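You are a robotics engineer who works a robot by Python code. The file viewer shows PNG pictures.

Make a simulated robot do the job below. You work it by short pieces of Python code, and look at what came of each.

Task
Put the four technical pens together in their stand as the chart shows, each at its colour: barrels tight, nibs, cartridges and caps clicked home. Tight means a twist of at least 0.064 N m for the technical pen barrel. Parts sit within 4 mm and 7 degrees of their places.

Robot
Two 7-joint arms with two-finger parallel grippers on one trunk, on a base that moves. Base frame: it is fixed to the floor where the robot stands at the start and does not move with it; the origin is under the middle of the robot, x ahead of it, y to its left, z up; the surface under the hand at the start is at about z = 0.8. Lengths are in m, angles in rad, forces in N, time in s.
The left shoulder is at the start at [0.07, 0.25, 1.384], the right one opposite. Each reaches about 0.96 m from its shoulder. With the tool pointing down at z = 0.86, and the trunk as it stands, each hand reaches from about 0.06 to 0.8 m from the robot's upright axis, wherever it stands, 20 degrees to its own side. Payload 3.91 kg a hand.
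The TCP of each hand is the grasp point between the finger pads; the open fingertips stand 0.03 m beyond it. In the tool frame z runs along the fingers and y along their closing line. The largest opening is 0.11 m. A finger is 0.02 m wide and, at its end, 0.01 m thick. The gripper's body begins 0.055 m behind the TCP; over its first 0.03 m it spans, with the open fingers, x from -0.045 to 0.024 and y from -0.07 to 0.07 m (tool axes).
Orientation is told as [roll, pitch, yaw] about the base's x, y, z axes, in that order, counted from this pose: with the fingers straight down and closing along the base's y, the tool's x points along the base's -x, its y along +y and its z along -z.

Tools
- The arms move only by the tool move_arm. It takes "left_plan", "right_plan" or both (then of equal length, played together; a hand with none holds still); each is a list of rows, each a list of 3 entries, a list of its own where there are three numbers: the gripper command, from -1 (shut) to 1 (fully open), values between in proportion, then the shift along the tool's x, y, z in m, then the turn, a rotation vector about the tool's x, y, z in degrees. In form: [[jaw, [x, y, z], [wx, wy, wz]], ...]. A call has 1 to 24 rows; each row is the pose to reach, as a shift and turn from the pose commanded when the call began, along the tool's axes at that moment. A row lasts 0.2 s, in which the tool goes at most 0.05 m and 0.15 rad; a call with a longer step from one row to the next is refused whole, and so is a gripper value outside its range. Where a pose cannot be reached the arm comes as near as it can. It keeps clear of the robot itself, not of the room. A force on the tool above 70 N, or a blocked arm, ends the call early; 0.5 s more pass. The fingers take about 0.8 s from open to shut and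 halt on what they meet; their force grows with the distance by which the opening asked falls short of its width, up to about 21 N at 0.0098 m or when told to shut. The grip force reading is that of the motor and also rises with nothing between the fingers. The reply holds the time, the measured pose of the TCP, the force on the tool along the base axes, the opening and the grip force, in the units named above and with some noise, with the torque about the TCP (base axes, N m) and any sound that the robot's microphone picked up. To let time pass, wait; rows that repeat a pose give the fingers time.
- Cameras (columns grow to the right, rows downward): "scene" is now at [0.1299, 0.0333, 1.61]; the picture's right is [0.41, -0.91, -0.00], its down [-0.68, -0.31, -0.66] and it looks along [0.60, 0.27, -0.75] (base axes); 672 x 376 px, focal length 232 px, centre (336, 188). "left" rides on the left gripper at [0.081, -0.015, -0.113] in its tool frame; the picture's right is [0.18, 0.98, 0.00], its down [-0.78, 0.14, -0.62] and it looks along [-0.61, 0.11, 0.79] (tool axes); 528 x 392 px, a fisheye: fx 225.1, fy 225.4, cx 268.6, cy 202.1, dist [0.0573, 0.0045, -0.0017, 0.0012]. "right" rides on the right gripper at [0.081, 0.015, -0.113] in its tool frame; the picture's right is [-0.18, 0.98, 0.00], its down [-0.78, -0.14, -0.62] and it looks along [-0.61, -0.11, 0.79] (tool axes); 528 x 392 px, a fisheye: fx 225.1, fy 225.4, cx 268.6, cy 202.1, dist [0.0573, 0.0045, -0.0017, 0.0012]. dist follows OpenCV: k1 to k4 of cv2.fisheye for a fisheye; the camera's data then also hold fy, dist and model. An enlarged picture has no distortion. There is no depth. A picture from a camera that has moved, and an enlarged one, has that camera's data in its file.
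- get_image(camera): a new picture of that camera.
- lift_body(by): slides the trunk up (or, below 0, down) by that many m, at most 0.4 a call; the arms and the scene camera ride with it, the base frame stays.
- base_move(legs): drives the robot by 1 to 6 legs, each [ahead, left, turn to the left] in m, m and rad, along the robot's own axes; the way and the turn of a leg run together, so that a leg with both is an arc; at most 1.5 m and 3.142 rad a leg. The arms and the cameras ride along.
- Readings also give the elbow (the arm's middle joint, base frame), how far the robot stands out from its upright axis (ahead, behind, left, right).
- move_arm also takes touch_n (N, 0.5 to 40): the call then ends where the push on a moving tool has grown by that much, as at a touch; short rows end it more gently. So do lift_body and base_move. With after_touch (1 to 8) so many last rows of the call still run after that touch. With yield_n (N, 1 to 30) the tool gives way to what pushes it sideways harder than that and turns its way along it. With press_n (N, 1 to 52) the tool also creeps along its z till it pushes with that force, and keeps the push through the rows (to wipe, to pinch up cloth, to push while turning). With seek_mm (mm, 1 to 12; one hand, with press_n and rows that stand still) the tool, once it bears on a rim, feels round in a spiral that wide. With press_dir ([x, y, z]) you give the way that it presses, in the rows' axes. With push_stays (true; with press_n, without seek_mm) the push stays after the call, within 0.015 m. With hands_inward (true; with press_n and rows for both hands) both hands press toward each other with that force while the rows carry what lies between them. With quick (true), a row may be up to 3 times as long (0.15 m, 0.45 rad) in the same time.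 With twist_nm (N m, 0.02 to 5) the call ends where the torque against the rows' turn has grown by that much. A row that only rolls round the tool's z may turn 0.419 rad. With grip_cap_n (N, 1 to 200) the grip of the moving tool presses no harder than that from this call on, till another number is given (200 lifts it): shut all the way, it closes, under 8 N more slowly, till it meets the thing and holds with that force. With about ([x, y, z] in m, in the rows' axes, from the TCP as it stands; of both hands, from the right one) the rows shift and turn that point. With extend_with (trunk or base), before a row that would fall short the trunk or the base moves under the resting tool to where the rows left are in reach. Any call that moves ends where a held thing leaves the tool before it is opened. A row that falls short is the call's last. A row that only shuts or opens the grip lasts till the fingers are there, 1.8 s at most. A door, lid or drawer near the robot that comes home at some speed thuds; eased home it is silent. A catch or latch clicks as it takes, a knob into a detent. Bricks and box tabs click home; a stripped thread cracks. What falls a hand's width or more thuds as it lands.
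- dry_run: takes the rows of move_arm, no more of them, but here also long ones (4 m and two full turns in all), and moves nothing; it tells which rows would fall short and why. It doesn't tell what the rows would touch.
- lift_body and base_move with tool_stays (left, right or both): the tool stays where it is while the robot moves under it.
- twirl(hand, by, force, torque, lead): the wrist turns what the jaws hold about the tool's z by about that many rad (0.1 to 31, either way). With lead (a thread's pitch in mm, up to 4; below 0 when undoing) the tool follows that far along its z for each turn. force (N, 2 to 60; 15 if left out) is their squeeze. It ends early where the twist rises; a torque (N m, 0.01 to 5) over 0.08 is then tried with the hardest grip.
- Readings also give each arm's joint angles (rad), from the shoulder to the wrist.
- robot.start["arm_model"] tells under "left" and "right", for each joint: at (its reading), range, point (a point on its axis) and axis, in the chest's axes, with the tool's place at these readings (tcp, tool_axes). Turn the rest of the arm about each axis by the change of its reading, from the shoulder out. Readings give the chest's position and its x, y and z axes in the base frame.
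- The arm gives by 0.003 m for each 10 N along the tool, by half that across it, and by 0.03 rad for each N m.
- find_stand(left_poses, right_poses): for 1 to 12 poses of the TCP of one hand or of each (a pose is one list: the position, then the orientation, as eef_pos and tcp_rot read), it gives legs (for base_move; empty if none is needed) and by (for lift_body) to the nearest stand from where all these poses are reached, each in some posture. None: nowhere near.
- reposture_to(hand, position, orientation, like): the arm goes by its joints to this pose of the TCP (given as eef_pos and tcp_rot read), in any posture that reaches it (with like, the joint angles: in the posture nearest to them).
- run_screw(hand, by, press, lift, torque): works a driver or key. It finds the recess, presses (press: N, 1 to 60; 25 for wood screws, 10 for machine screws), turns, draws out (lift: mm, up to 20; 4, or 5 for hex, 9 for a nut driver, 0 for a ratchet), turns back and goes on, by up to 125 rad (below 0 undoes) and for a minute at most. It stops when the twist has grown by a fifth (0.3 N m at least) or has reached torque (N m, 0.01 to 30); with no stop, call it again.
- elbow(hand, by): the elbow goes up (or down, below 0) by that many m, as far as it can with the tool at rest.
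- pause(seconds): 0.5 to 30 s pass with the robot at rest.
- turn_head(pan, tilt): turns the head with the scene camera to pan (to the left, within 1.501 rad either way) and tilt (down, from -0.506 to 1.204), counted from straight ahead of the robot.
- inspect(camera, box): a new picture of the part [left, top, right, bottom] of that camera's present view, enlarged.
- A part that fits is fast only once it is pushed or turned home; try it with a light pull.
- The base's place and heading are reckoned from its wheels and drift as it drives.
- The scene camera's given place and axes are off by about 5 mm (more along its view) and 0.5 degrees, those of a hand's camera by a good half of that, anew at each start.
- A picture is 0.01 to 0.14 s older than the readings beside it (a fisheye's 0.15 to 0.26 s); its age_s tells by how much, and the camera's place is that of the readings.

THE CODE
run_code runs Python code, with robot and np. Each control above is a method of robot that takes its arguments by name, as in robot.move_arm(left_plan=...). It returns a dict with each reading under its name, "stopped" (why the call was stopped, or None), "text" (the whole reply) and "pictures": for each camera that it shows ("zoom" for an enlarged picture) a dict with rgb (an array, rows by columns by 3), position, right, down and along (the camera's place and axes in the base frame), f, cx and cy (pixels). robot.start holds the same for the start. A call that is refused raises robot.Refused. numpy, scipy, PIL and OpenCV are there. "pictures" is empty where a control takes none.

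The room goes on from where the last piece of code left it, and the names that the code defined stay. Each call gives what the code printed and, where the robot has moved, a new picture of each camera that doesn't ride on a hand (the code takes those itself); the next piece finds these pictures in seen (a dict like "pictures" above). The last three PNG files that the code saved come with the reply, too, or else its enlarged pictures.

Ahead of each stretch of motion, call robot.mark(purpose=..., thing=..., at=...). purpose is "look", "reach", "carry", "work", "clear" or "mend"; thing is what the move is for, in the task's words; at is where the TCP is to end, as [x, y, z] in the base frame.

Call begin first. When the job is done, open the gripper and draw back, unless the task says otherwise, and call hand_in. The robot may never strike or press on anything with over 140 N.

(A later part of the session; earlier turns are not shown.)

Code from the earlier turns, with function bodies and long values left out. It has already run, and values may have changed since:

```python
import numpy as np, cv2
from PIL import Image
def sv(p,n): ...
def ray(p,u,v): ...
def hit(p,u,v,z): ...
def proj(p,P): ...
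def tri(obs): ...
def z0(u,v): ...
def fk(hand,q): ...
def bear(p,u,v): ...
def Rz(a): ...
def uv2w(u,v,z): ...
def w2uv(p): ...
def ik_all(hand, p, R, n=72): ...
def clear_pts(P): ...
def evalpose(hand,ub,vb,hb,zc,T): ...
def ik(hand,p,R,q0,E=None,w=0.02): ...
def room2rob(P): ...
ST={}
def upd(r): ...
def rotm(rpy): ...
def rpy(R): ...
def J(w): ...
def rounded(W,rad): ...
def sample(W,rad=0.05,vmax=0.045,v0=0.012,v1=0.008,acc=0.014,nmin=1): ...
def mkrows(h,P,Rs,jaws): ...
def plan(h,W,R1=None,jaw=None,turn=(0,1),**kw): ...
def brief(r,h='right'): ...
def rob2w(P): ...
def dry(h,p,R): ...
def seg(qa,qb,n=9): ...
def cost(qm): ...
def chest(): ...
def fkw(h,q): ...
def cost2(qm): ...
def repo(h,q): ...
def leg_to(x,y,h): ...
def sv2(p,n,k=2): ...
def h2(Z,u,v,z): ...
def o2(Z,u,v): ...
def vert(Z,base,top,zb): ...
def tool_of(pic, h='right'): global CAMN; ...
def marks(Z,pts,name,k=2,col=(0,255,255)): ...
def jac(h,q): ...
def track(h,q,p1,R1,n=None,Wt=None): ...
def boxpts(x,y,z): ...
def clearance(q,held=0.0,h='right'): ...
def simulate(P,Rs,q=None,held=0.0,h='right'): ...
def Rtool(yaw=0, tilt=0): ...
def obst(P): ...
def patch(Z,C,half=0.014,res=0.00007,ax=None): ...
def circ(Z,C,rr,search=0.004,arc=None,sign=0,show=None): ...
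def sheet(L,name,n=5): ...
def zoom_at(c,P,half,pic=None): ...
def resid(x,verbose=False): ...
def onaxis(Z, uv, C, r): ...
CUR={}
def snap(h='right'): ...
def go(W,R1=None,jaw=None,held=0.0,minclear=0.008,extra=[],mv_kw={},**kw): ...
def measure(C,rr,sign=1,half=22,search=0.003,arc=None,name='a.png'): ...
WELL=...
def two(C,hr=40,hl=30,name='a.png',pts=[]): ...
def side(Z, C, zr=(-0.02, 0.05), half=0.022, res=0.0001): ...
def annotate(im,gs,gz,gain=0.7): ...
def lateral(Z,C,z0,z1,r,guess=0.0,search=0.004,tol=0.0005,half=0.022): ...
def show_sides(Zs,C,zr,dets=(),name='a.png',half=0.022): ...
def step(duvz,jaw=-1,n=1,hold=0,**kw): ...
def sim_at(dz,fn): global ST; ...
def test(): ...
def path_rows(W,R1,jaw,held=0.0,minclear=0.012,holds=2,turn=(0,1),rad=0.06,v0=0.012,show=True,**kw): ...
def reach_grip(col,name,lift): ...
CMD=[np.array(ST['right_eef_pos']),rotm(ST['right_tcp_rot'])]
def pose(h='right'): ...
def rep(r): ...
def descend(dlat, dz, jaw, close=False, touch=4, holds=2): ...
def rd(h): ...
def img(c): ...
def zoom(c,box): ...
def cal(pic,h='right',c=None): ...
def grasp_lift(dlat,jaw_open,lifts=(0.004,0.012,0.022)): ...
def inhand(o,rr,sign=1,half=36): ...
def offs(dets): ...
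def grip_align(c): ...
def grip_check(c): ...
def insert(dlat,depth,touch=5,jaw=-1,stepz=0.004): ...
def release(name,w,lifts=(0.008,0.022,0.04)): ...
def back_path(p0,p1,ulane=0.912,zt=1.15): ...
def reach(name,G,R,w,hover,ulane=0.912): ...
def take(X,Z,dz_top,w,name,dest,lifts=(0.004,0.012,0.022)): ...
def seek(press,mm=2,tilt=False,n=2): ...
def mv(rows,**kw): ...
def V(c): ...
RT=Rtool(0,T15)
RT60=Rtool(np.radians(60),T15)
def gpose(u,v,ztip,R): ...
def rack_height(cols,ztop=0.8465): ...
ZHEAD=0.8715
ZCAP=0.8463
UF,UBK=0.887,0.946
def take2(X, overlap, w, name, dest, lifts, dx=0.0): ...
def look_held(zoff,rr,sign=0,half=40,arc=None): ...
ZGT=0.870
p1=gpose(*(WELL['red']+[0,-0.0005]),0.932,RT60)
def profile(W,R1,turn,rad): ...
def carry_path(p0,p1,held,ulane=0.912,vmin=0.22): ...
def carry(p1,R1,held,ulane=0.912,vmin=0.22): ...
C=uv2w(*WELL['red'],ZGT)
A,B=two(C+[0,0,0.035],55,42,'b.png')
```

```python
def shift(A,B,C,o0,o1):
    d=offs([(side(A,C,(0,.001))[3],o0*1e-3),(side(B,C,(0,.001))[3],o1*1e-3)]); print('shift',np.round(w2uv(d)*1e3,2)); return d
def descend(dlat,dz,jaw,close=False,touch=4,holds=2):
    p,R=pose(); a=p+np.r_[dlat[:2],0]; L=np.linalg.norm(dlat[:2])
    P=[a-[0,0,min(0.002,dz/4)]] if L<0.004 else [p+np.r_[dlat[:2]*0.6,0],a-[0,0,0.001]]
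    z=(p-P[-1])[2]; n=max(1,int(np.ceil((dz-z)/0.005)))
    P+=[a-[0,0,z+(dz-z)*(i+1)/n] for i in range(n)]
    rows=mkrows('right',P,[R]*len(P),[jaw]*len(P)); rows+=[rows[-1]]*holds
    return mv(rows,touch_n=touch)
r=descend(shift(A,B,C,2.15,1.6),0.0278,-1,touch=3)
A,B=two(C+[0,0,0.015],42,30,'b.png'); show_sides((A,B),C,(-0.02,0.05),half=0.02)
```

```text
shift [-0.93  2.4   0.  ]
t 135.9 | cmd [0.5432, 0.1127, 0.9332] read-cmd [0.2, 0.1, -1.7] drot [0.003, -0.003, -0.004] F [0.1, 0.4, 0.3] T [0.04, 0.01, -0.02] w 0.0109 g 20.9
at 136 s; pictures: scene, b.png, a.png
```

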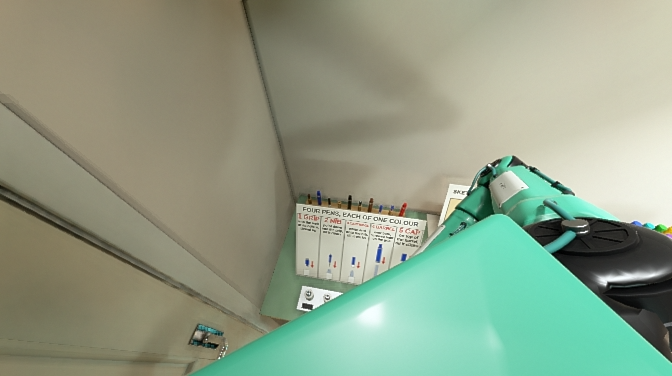

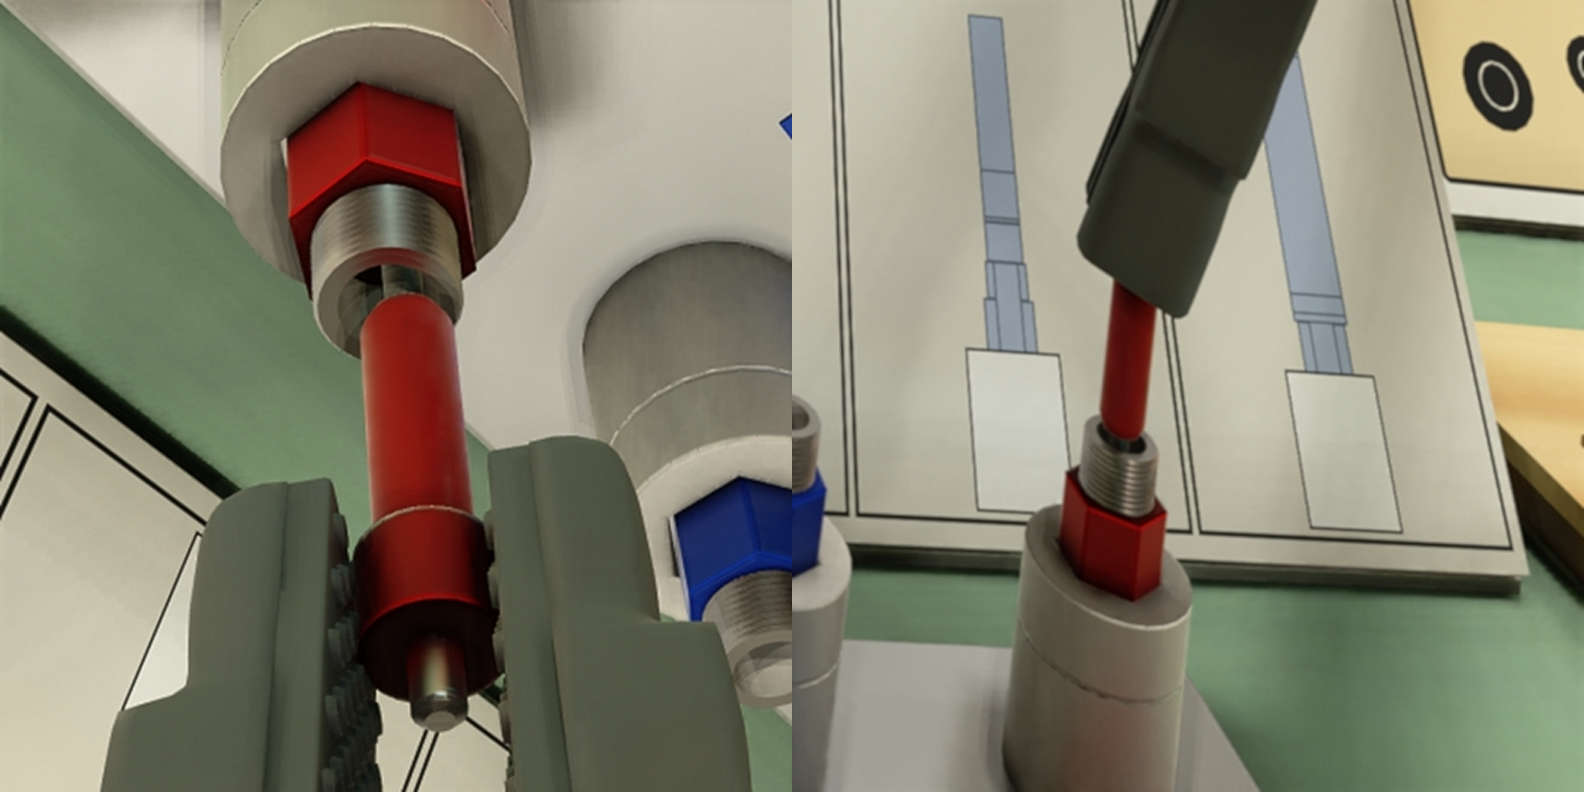

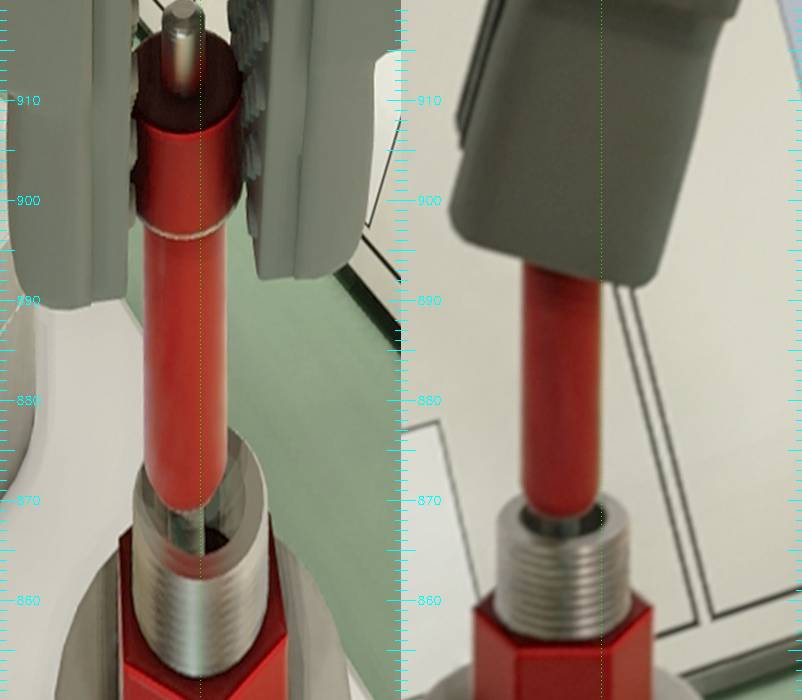

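```python
def insert(dlat,depth,touch=4,jaw=-1,stepz=0.005,pre=0.0009):
    p,R=pose(); dl=np.r_[dlat[:2],0]; L=np.linalg.norm(dl); P=[]; z=0
    if L>0.0003:
        n=max(2,int(np.ceil(L/0.0005))); P=[p+dl*(i+1)/n-[0,0,pre*(i+1)/n] for i in range(n)]; z=pre
    else: dl*=0
    n=int(np.ceil((depth-z)/stepz)); P+=[p+dl-[0,0,z+(depth-z)*(i+1)/n] for i in range(n)]
    return mv(mkrows('right',P,[R]*len(P),[jaw]*len(P)),touch_n=touch)
z0=ST['right_eef_pos'][2]
r=insert(shift(A,B,C,-1.2,-0.25),0.034,touch=3); print('went',z0-r['right_eef_pos'][2])
A,B=two(C+[0,0,0.005],42,30,'b.png'); show_sides((A,B),C,(-0.025,0.035),half=0.02)
```

```text
shift [ 0.89 -0.81  0.  ]
t 138.6 | cmd [0.5441, 0.1119, 0.902] read-cmd [-0.4, -0.5, -1.7] drot [0.003, -0.003, 0.005] F [-0.1, 0.3, 0.5] T [0.01, -0.02, 0.02] w 0.0109 g 21.4
   >> stopped in row 10 (right hand): the force on the tool changed by as much as was asked; the commanded pose now lies on the row's line, as far along as the tool got
went 0.031200000000000006
at 139 s; pictures: scene, b.png, a.png
```

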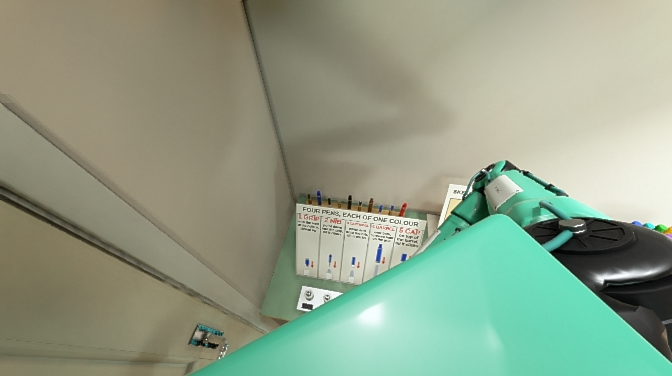

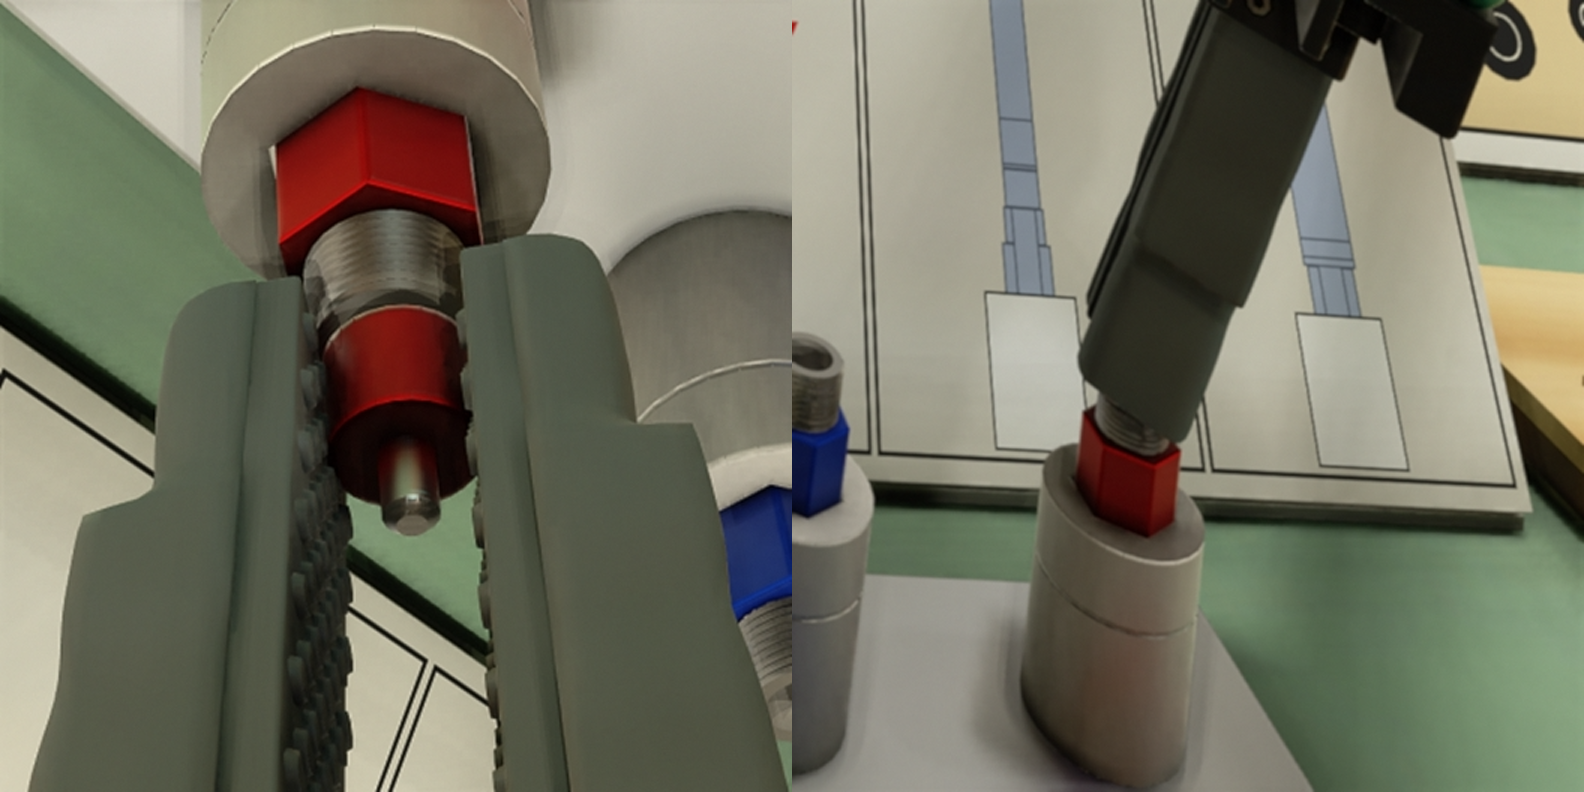

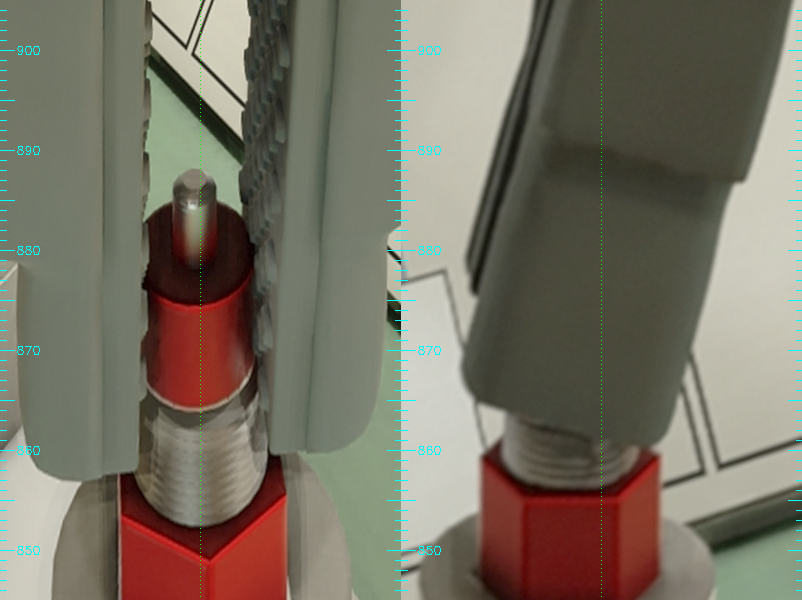

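```python
def press(n,rows=5):
    z0=ST['right_eef_pos'][2]
    r=mv([[-1,[0,0,0],[0,0,0]]]*rows,press_n=n,press_dir=(pose()[1].T@[0,0,-1.]).tolist()); print('sank',round((z0-r['right_eef_pos'][2])*1e3,1),'mean F',r.get('right_mean force')); return r
robot.mark(purpose='work',thing='red nib',at=(pose()[0]-[0,0,0.001]).tolist())
r=press(18); print(r['text'])
A,B=two(C+[0,0,0.005],32,30,'b.png'); show_sides((A,B),C,(-0.025,0.035),half=0.02)
```

```text
t 139.8 | cmd [0.5441, 0.1119, 0.9032] read-cmd [0.2, -0.1, -1.7] drot [0.005, -0.01, 0.003] F [2.5, -2.2, 18.1] T [0.01, -0.18, -0.01] w 0.0109 g 20.9
sank -1.2 mean F [2.74, -1.93, 15.78]
clock: 139.8
left_eef_pos: [0.3228, 0.3226, 1.0839]
left_tcp_rot: [-0.006, -1.085, -0.169]
left_wrist_force: [0.3, -0.7, -0.6]
left_mean force: [-0.08, 0.04, -0.16]
left_torque: [-0.02, 0.05, -0.01]
left_gripper_width: 0.1098
left_grip_force: 0.1
left_joint angles: [-0.84, 0.574, -0.604, 2.402, 0.061, -0.353, -0.208]
left_elbow: [-0.2066, 0.3921, 1.2447]
right_eef_pos: [0.5328, 0.1576, 0.9015]
right_tcp_rot: [-0.007, -0.271, 1.137]
right_wrist_force: [2.5, -2.2, 18.1]
right_mean force: [2.74, -1.93, 15.78]
right_torque: [0.01, -0.18, -0.01]
right_gripper_width: 0.0109
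right_grip_force: 20.9
right_joint angles: [0.747, 0.831, -2.149, 2.105, 0.005, -1.073, 1.541]
right_elbow: [0.7719, -0.0751, 1.2714]
right joints allow a turn about the tool's z of: [3.491, -4.887]
trunk travel left (down, up): [-0.92, 0.02]
robot x, y, heading: [0.2238, 0.1621, 0.716]
stands out: [0.329, 0.29, 0.541, 0.616]
chest position: [0.2272, 0.1601, 1.4844]
chest axes: [[0.754, 0.6568, -0.0002], [-0.6568, 0.754, 0.0002], [0.0003, 0.0, 1.0]]
head pan, tilt: [-0.449, 0.899]
at 140 s; pictures: scene, b.png, a.png
```

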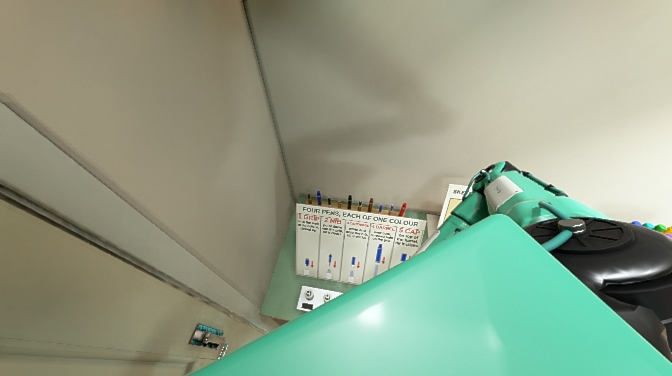

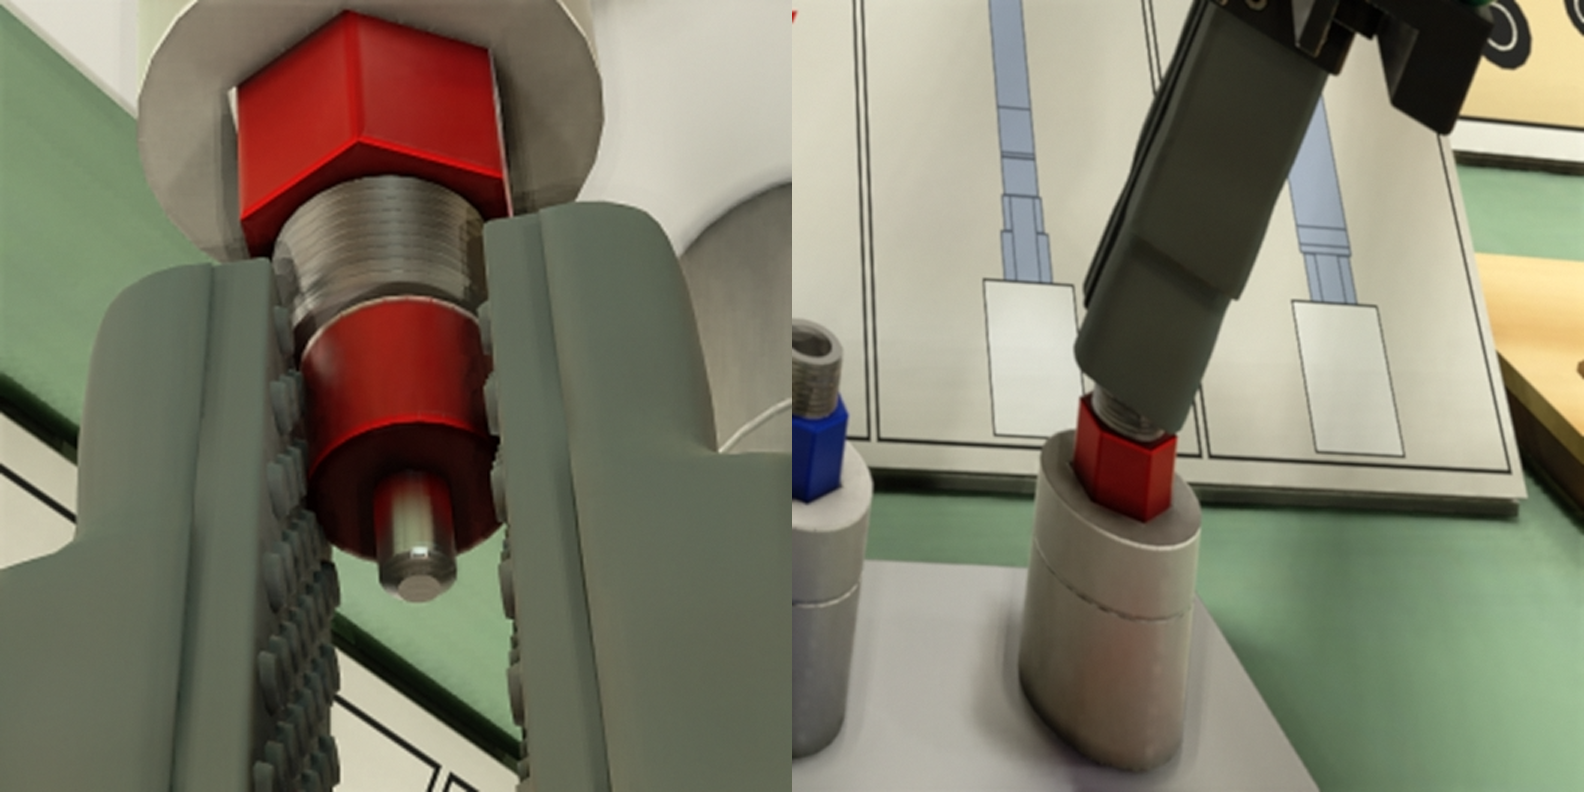

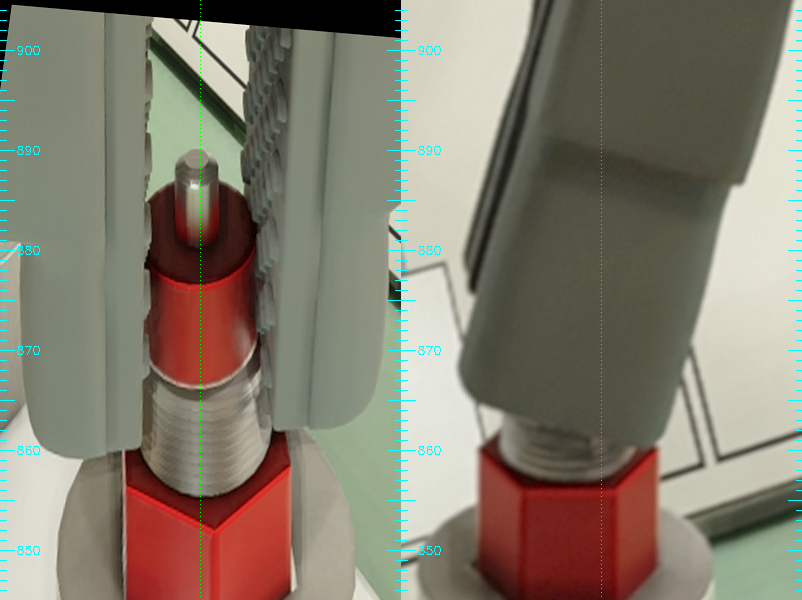

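```python
robot.mark(purpose='work',thing='red nib',at=(pose()[0]+[0,0,0.004]).tolist())
p,R=pose(); r=mv(mkrows('right',[p+[0,0,0.002],p+[0,0,0.004],p+[0,0,0.004],p+[0,0,0.004]],[R]*4,[-1]*4)); print(r['right_eef_pos'],r.get('right_mean force'))
A,B=two(C+[0,0,0.005],32,30,'b.png'); show_sides((A,B),C,(-0.025,0.035),half=0.02)
```

```text
t 140.7 | cmd [0.5441, 0.1119, 0.9072] read-cmd [0.4, -0.2, -5.5] drot [0.005, -0.007, 0.003] F [1.8, -0.2, 8.9] T [-0.06, -0.09, -0.01] w 0.0109 g 20.7
[0.533, 0.1575, 0.9017] [1.71, -1.13, 7.72]
at 141 s; pictures: scene, b.png, a.png
```

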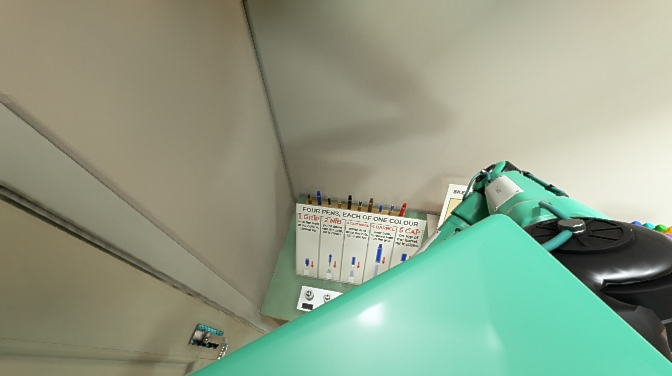

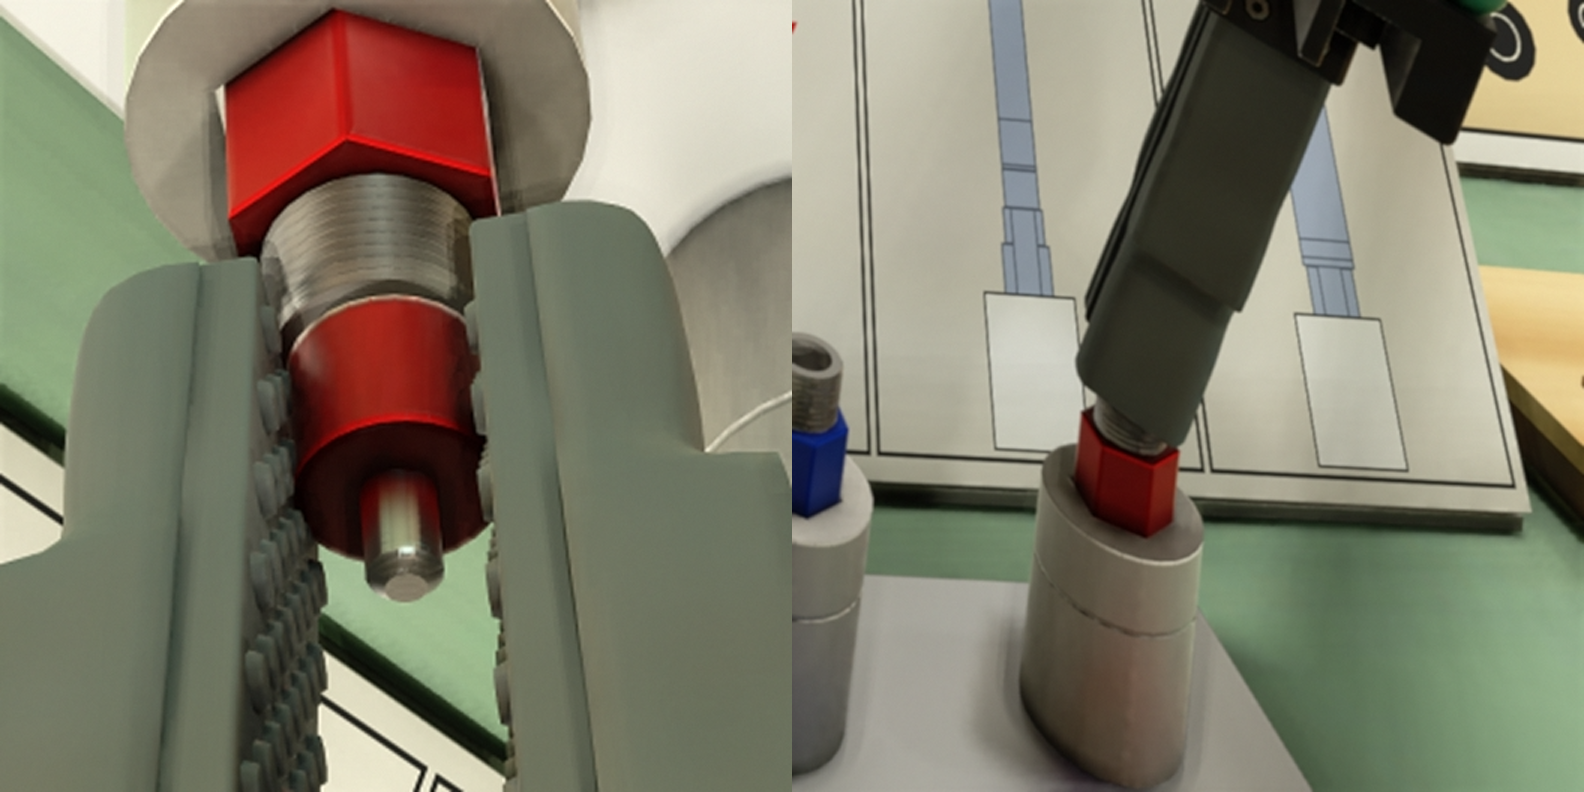

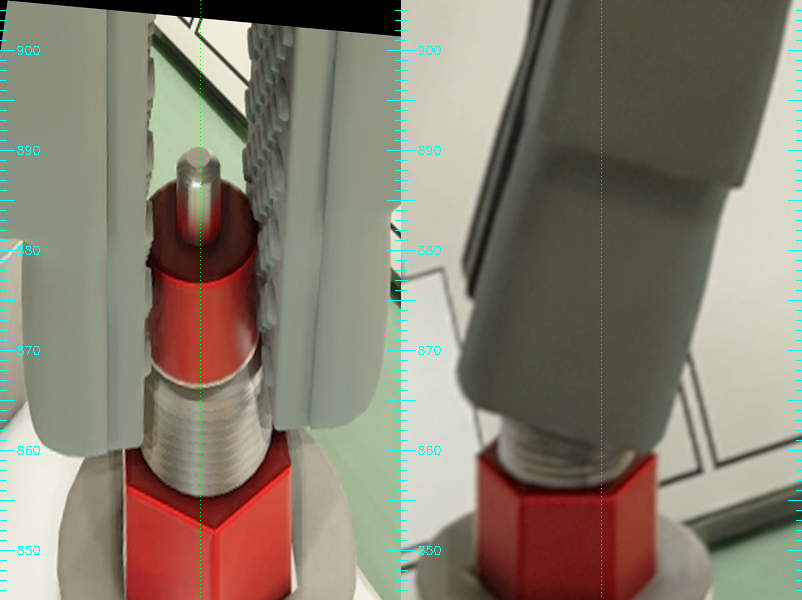

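```python
CMD[0][2]=0.900
p,R=pose(); r=mv(mkrows('right',[p+[0,0,0.003],p+[0,0,0.0065],p+[0,0,0.0065],p+[0,0,0.0065]],[R]*4,[-1]*4)); print(r['right_eef_pos'],r.get('right_mean force'))
A,B=two(C+[0,0,0.005],32,30,'b.png'); show_sides((A,B),C,(-0.025,0.035),half=0.02)
```

```text
t 142.3 | cmd [0.5441, 0.1119, 0.9065] read-cmd [0.6, -0.4, -3.2] drot [0.002, -0.003, 0.003] F [0.1, -0.7, 0.0] T [-0.02, -0.01, -0.01] w 0.0109 g 21.4
[0.5332, 0.1573, 0.9033] [-0.11, 0.06, 0.1]
at 142 s; pictures: scene, b.png, a.png
```

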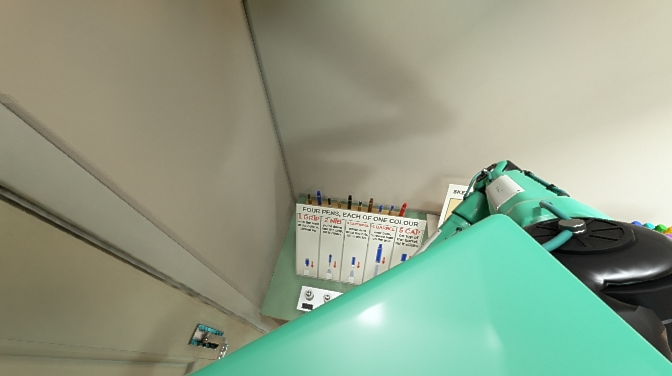

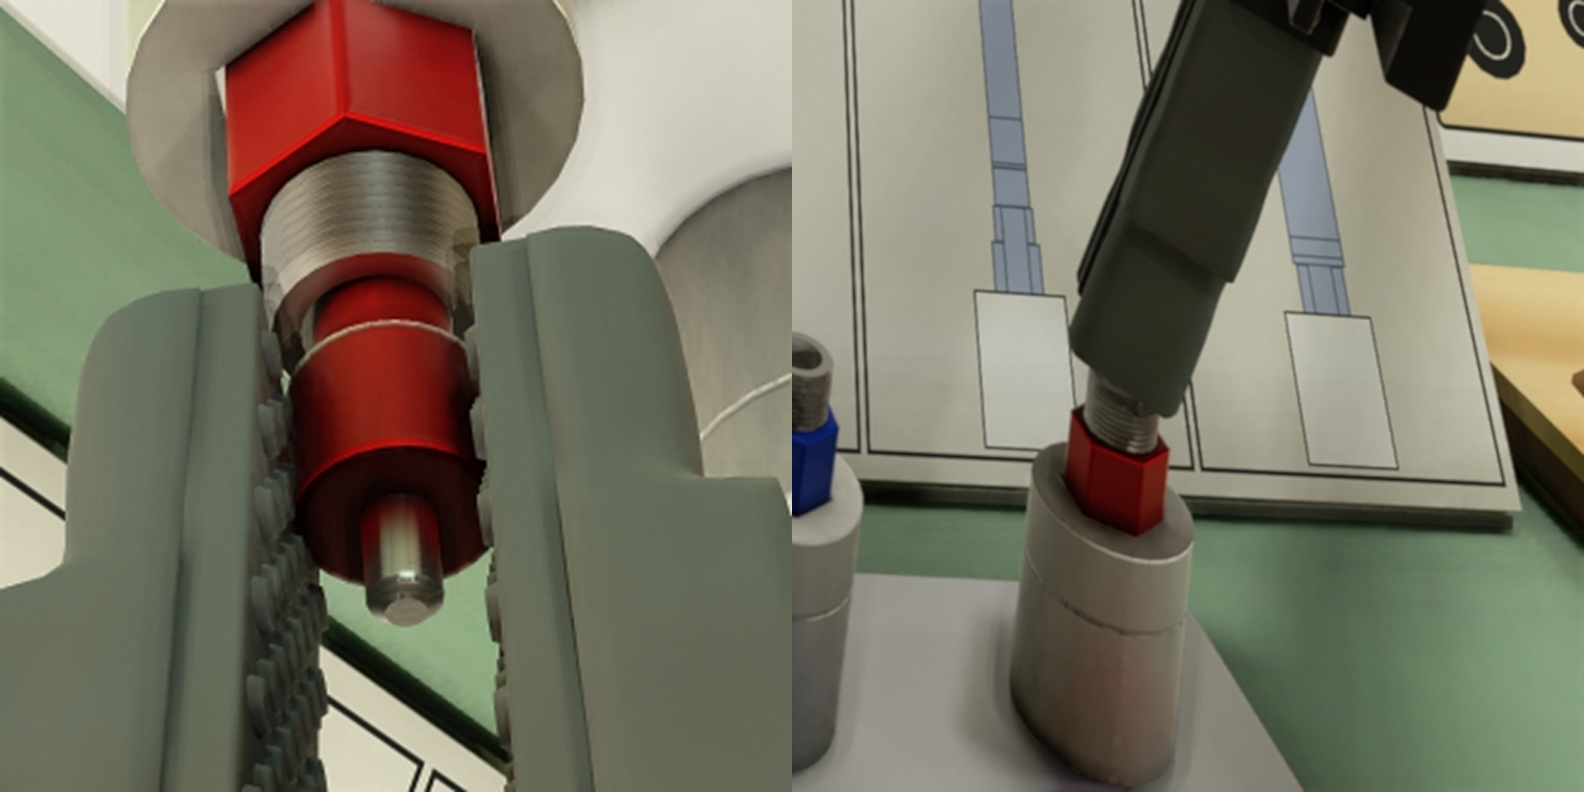

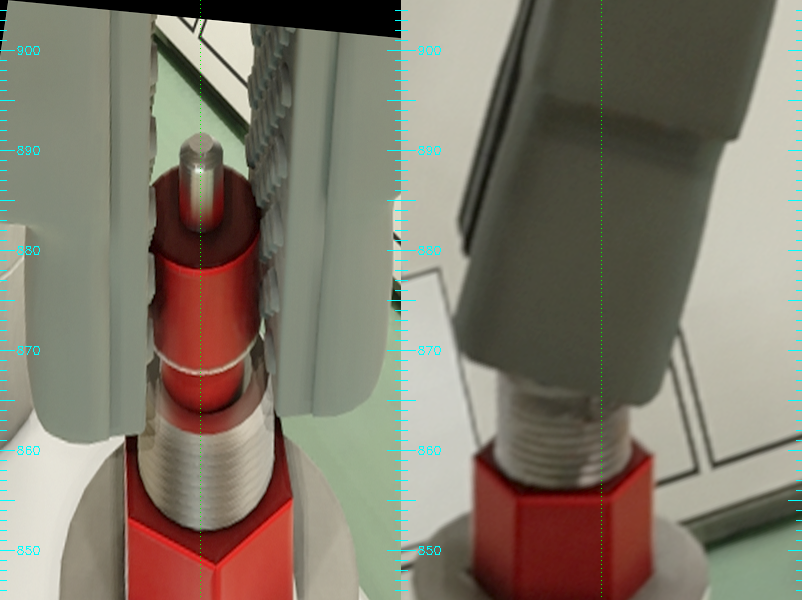

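```python
robot.mark(purpose='mend',thing='red nib',at=(pose()[0]-[0,0,0.004]).tolist())
p,R=pose(); a=p-[0,0,0.0012]
r=mv(mkrows('right',[a,a,a],[R]*3,[-1,J(0.017),-1]))
A,B=two(C+[0,0,0.005],32,30,'c.png')
robot.mark(purpose='work',thing='red nib',at=(pose()[0]-[0,0,0.001]).tolist())
r=press(18)
A,B=two(C+[0,0,0.005],32,30,'b.png'); show_sides((A,B),C,(-0.025,0.035),half=0.02)
```

```text
t 143.4 | cmd [0.5441, 0.1119, 0.9053] read-cmd [-1.4, -0.8, -1.7] drot [0.001, -0.001, 0.004] F [0.9, -1.0, 0.6] T [-0.01, -0.01, -0.01] w 0.0109 g 20.8
t 144.7 | cmd [0.5441, 0.1119, 0.9034] read-cmd [-0.2, -0.9, -1.7] drot [0.008, -0.006, 0.003] F [2.3, -1.7, 15.7] T [0.08, -0.1, -0.03] w 0.0109 g 21.1
   >> heard: snap
sank 1.9 mean F [2.73, -2.16, 15.21]
at 145 s; pictures: scene, c.png, b.png, a.png
```

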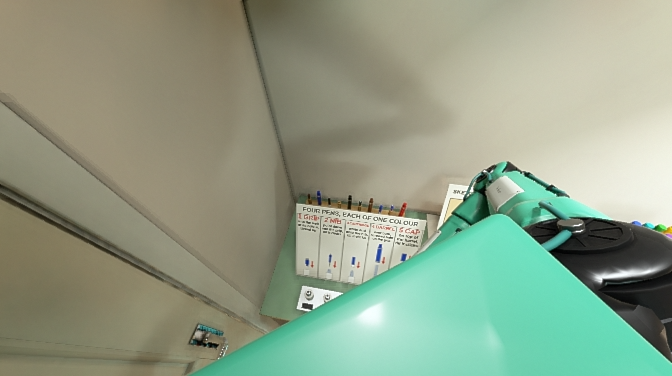

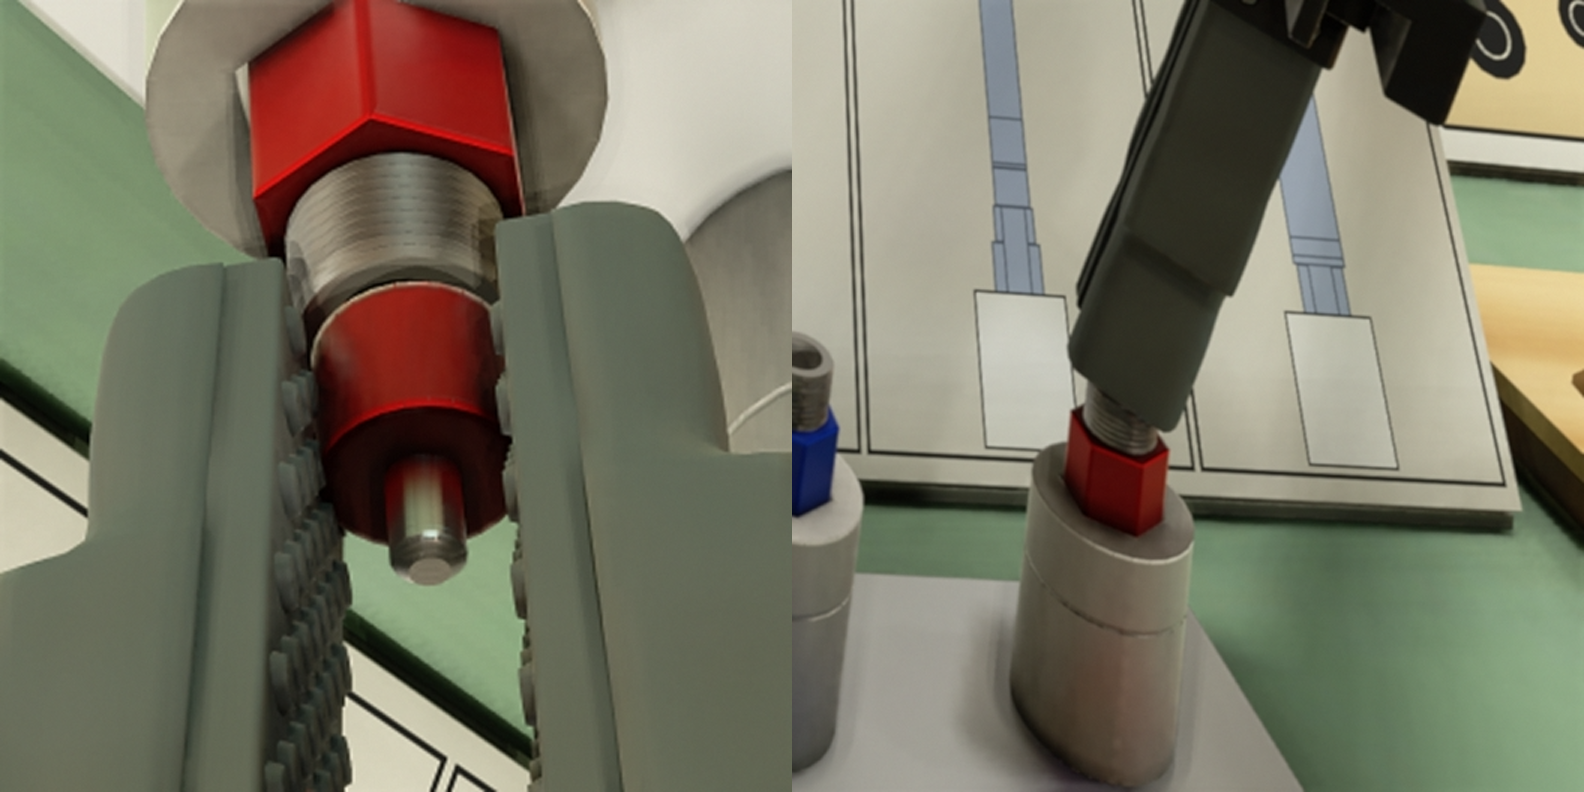

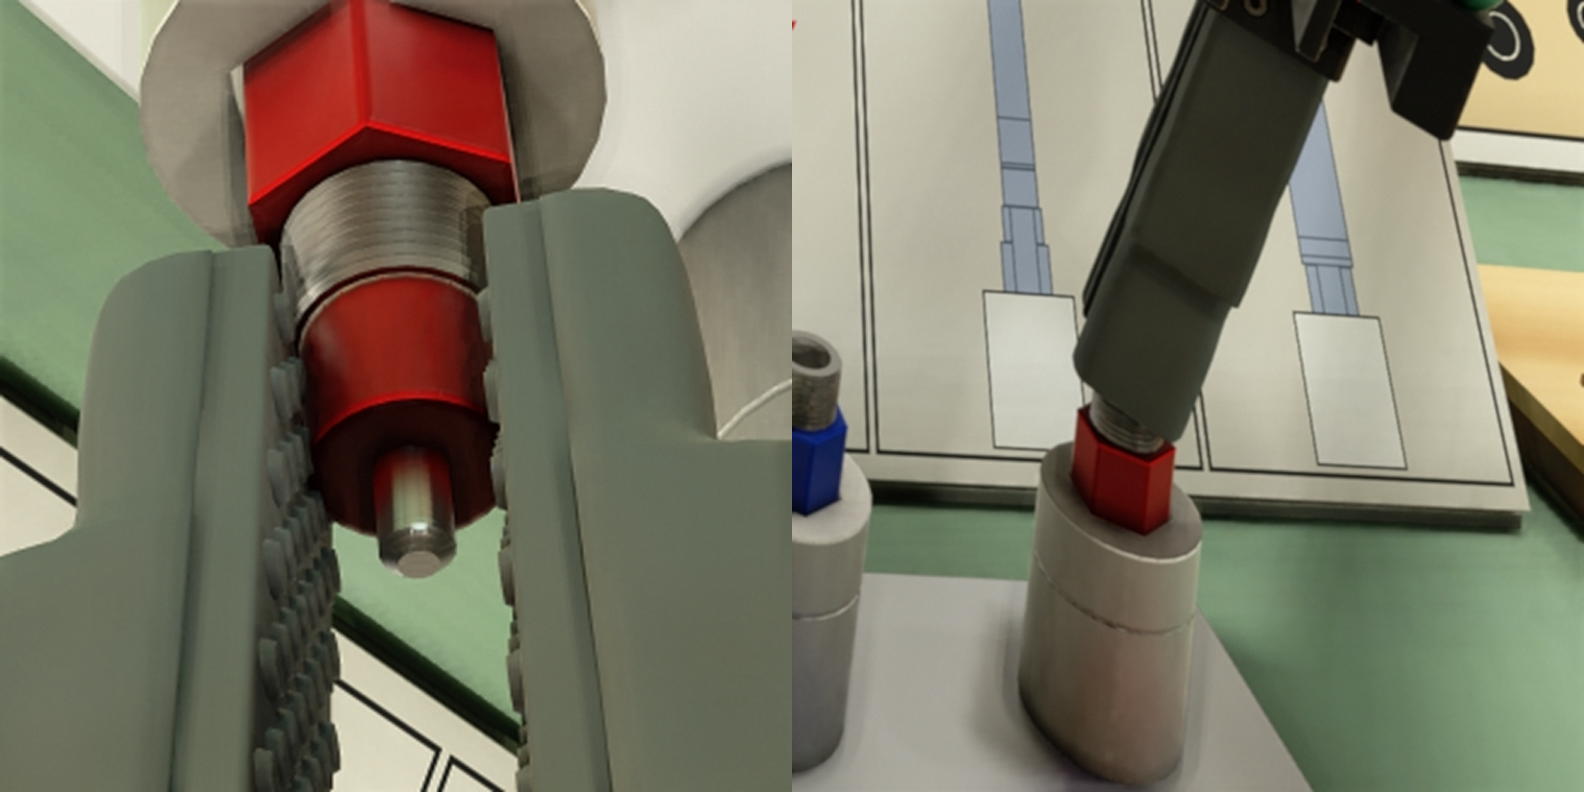

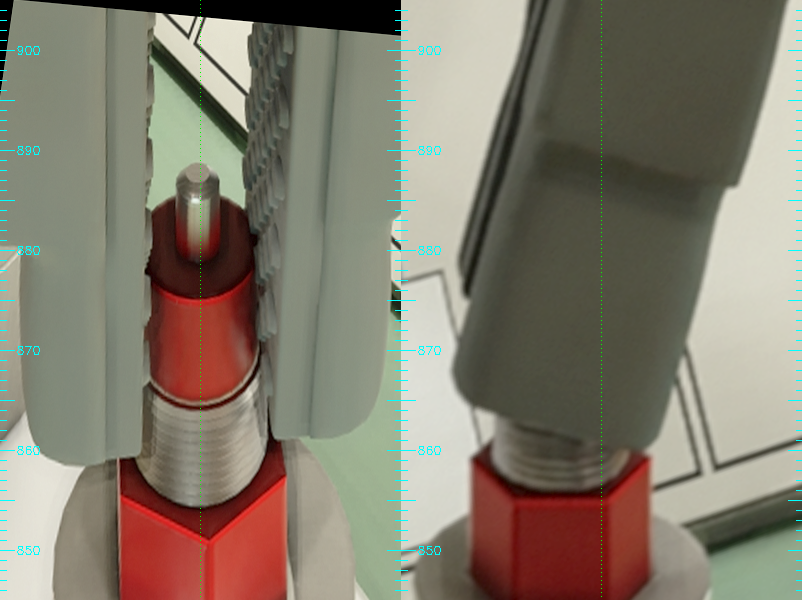

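```python
def unload_cmd():
    # after a press the commanded pose lies deeper than the measured one
    F=ST['right_wrist_force'][2]; CMD[0][2]=ST['right_eef_pos'][2]+0.001-0.00042*max(0,F); return 0.00042*max(0,F)
def pull(h=0.003):
    u=unload_cmd(); p,R=pose(); P=[p+[0,0,u*0.7]]+[p+[0,0,u+h]]*3
    return mv(mkrows('right',P,[R]*4,[-1]*4))
r=pull()
A,B=two(C+[0,0,0.005],32,30,'b.png'); show_sides((A,B),C,(-0.03,0.03),half=0.02)
```

```text
t 145.6 | cmd [0.5441, 0.1119, 0.9057] read-cmd [0.9, -1.1, -0.3] drot [-0.0, -0.005, 0.004] F [0.7, -0.5, 0.3] T [-0.04, -0.05, 0.0] w 0.0109 g 20.9
at 146 s; pictures: scene, b.png, a.png
```

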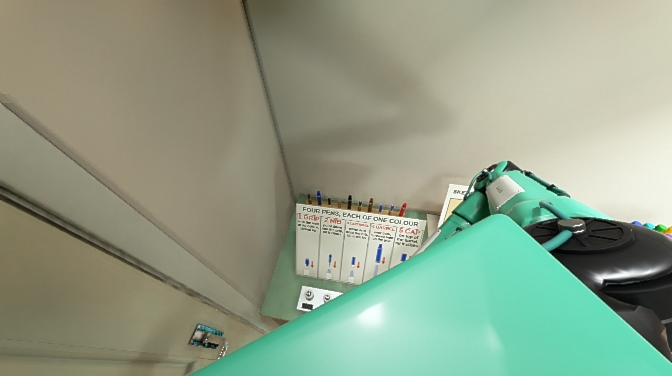

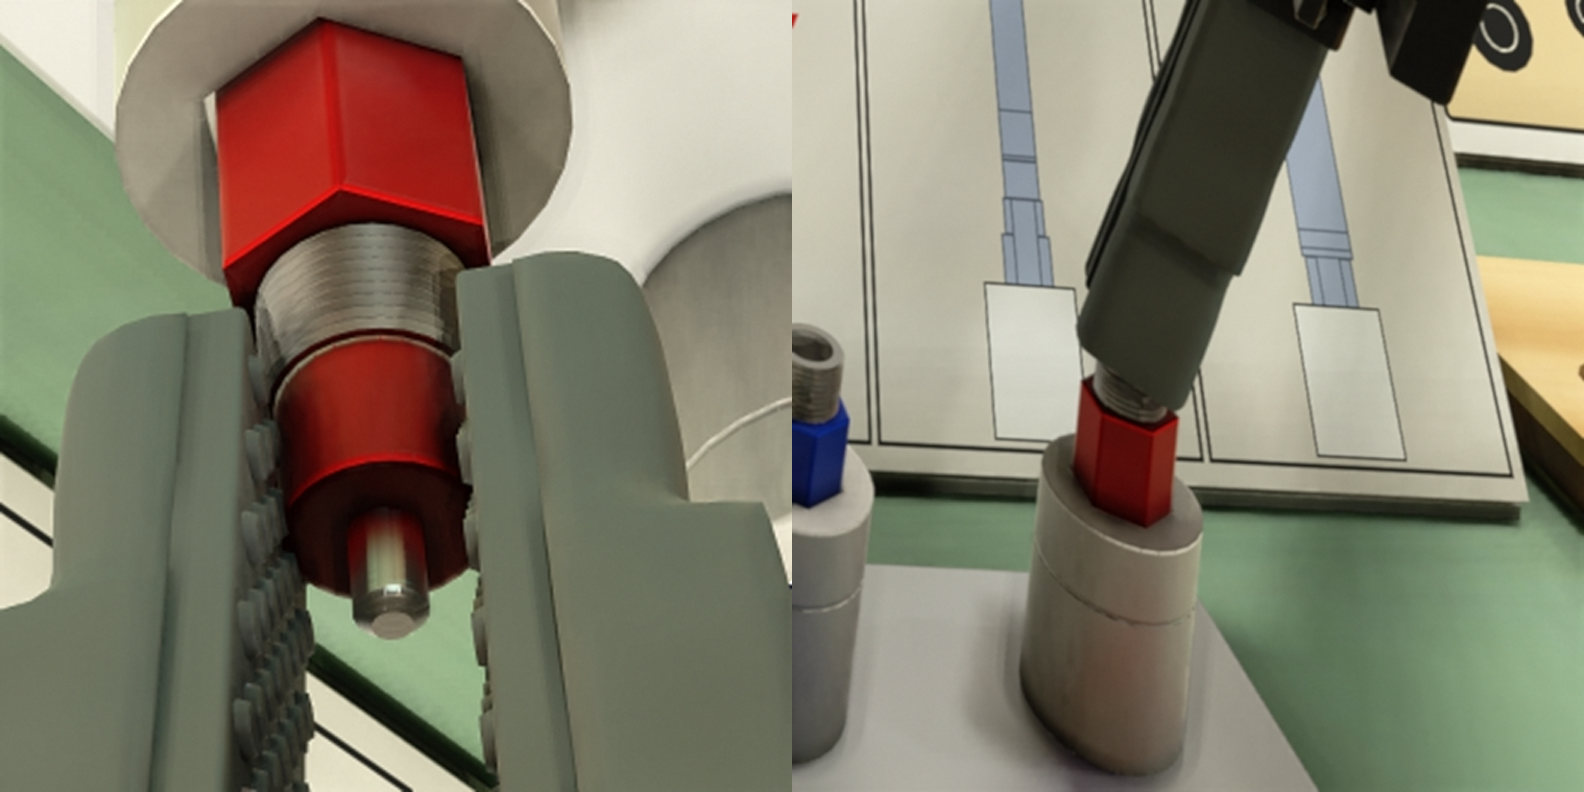

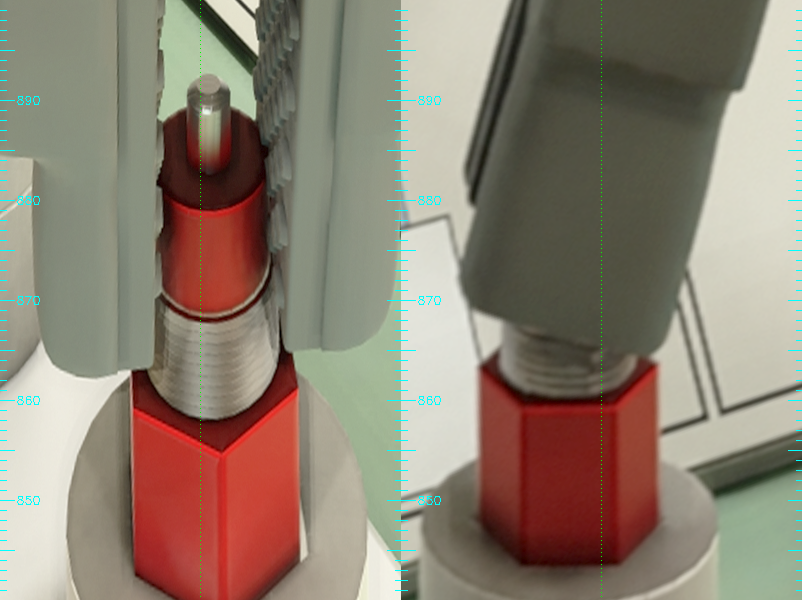

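```python
def set_release(name,w,down,lifts=(0.008,0.022,0.04)):
    p,R=pose(); robot.mark(purpose='clear',thing=name,at=(p+[0,0,lifts[-1]-down]).tolist()); a=p-[0,0,down]
    P=[a,a]+[a+[0,0,z] for z in lifts]
    return mv(mkrows('right',P,[R]*len(P),[-1]+[J(w)]*(len(P)-1)))
def back_path(p0,p1,ulane=0.912,zt=1.15,vmin=0.2):
    a,b=w2uv(p0),w2uv(p1); vm=max(a[1]+0.35*(b[1]-a[1]),min(vmin,a[1]+0.08)); f=lambda t:vm+t*(b[1]-vm)
    W=[(a[0]+0.004,a[1],a[2]+0.025),(0.70,vm,zt),(0.83,f(0.55),zt),(ulane,f(0.96),zt-0.095),(ulane,b[1],max(b[2]+0.03,0.94)),b]
    return [uv2w(*w) for w in W]
CAPCOLS=[1,4,6,9]
def hover_measure(u,col,ztop,rr,sign=0,name='a.png'):
    cols=sorted(sorted(CAPCOLS,key=lambda c:abs(c-col))[:2]); e=rack_height(cols,ZCAP) if len(cols)==2 else 0.0
    C_=uv2w(u,V(col),ztop+e); Z=cal(zoom_at('right',C_-[0,0,0.006],40,CUR['right'])); sh=[]
    X,r_,s=circ(Z,C_,rr,0.006,sign=sign,show=sh); p,R=Z['tool']; print('top',np.round(w2uv(X),4),'r',round(r_*1e3,2),'score',round(s,2),'from fingertip',np.round(w2uv(X-p-0.03*R[:,2])*1e3,1))
    Image.fromarray(np.hstack([cv2.resize(Z['rgb'],(600,600)),cv2.resize(sh[0],(600,600))])).save(name); return X
r=set_release('red nib',0.025,0.0035); A,B=two(C+[0,0,0.005],32,30,'b.png')
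r=reach('blue nib',gpose(UBK,V(1),ZHEAD-0.006,RT),RT,0.025,0.023,ulane=0.932)
X=hover_measure(UBK,1,ZHEAD,(.0056,.0064))
```

```text
t 147.2 | cmd [0.5441, 0.1119, 0.9422] read-cmd [0.2, 1.0, -1.0] drot [0.001, -0.004, 0.004] F [-0.4, -0.3, -0.3] T [-0.02, 0.03, 0.05] w 0.0244 g 0.1
19 rows upper:120w fore:53w wrist:34w body:24w cam:17c fing:36w held:40w lim:0.10 q [0.97, 1.06, -1.81, 1.5, 0.89, -0.75, 1.49]
t 152.4 | cmd [0.9382, 0.0463, 0.9175] read-cmd [0.9, 1.7, -1.4] drot [0.004, -0.005, 0.002] F [-0.4, 0.2, -0.4] T [-0.02, 0.02, 0.01] w 0.0244 g 0.1
[[0.8867, 0.0471, 0.8463], [0.8864, 0.1843, 0.8463]] scale 0.9841 -> rack is higher than assumed by -2.48 mm
top [0.9466 0.0469 0.869 ] r 6.07 score 1.11 from fingertip [ -0.5  -1.2 -18.1]
at 152 s; pictures: scene, b.png, a.png
```

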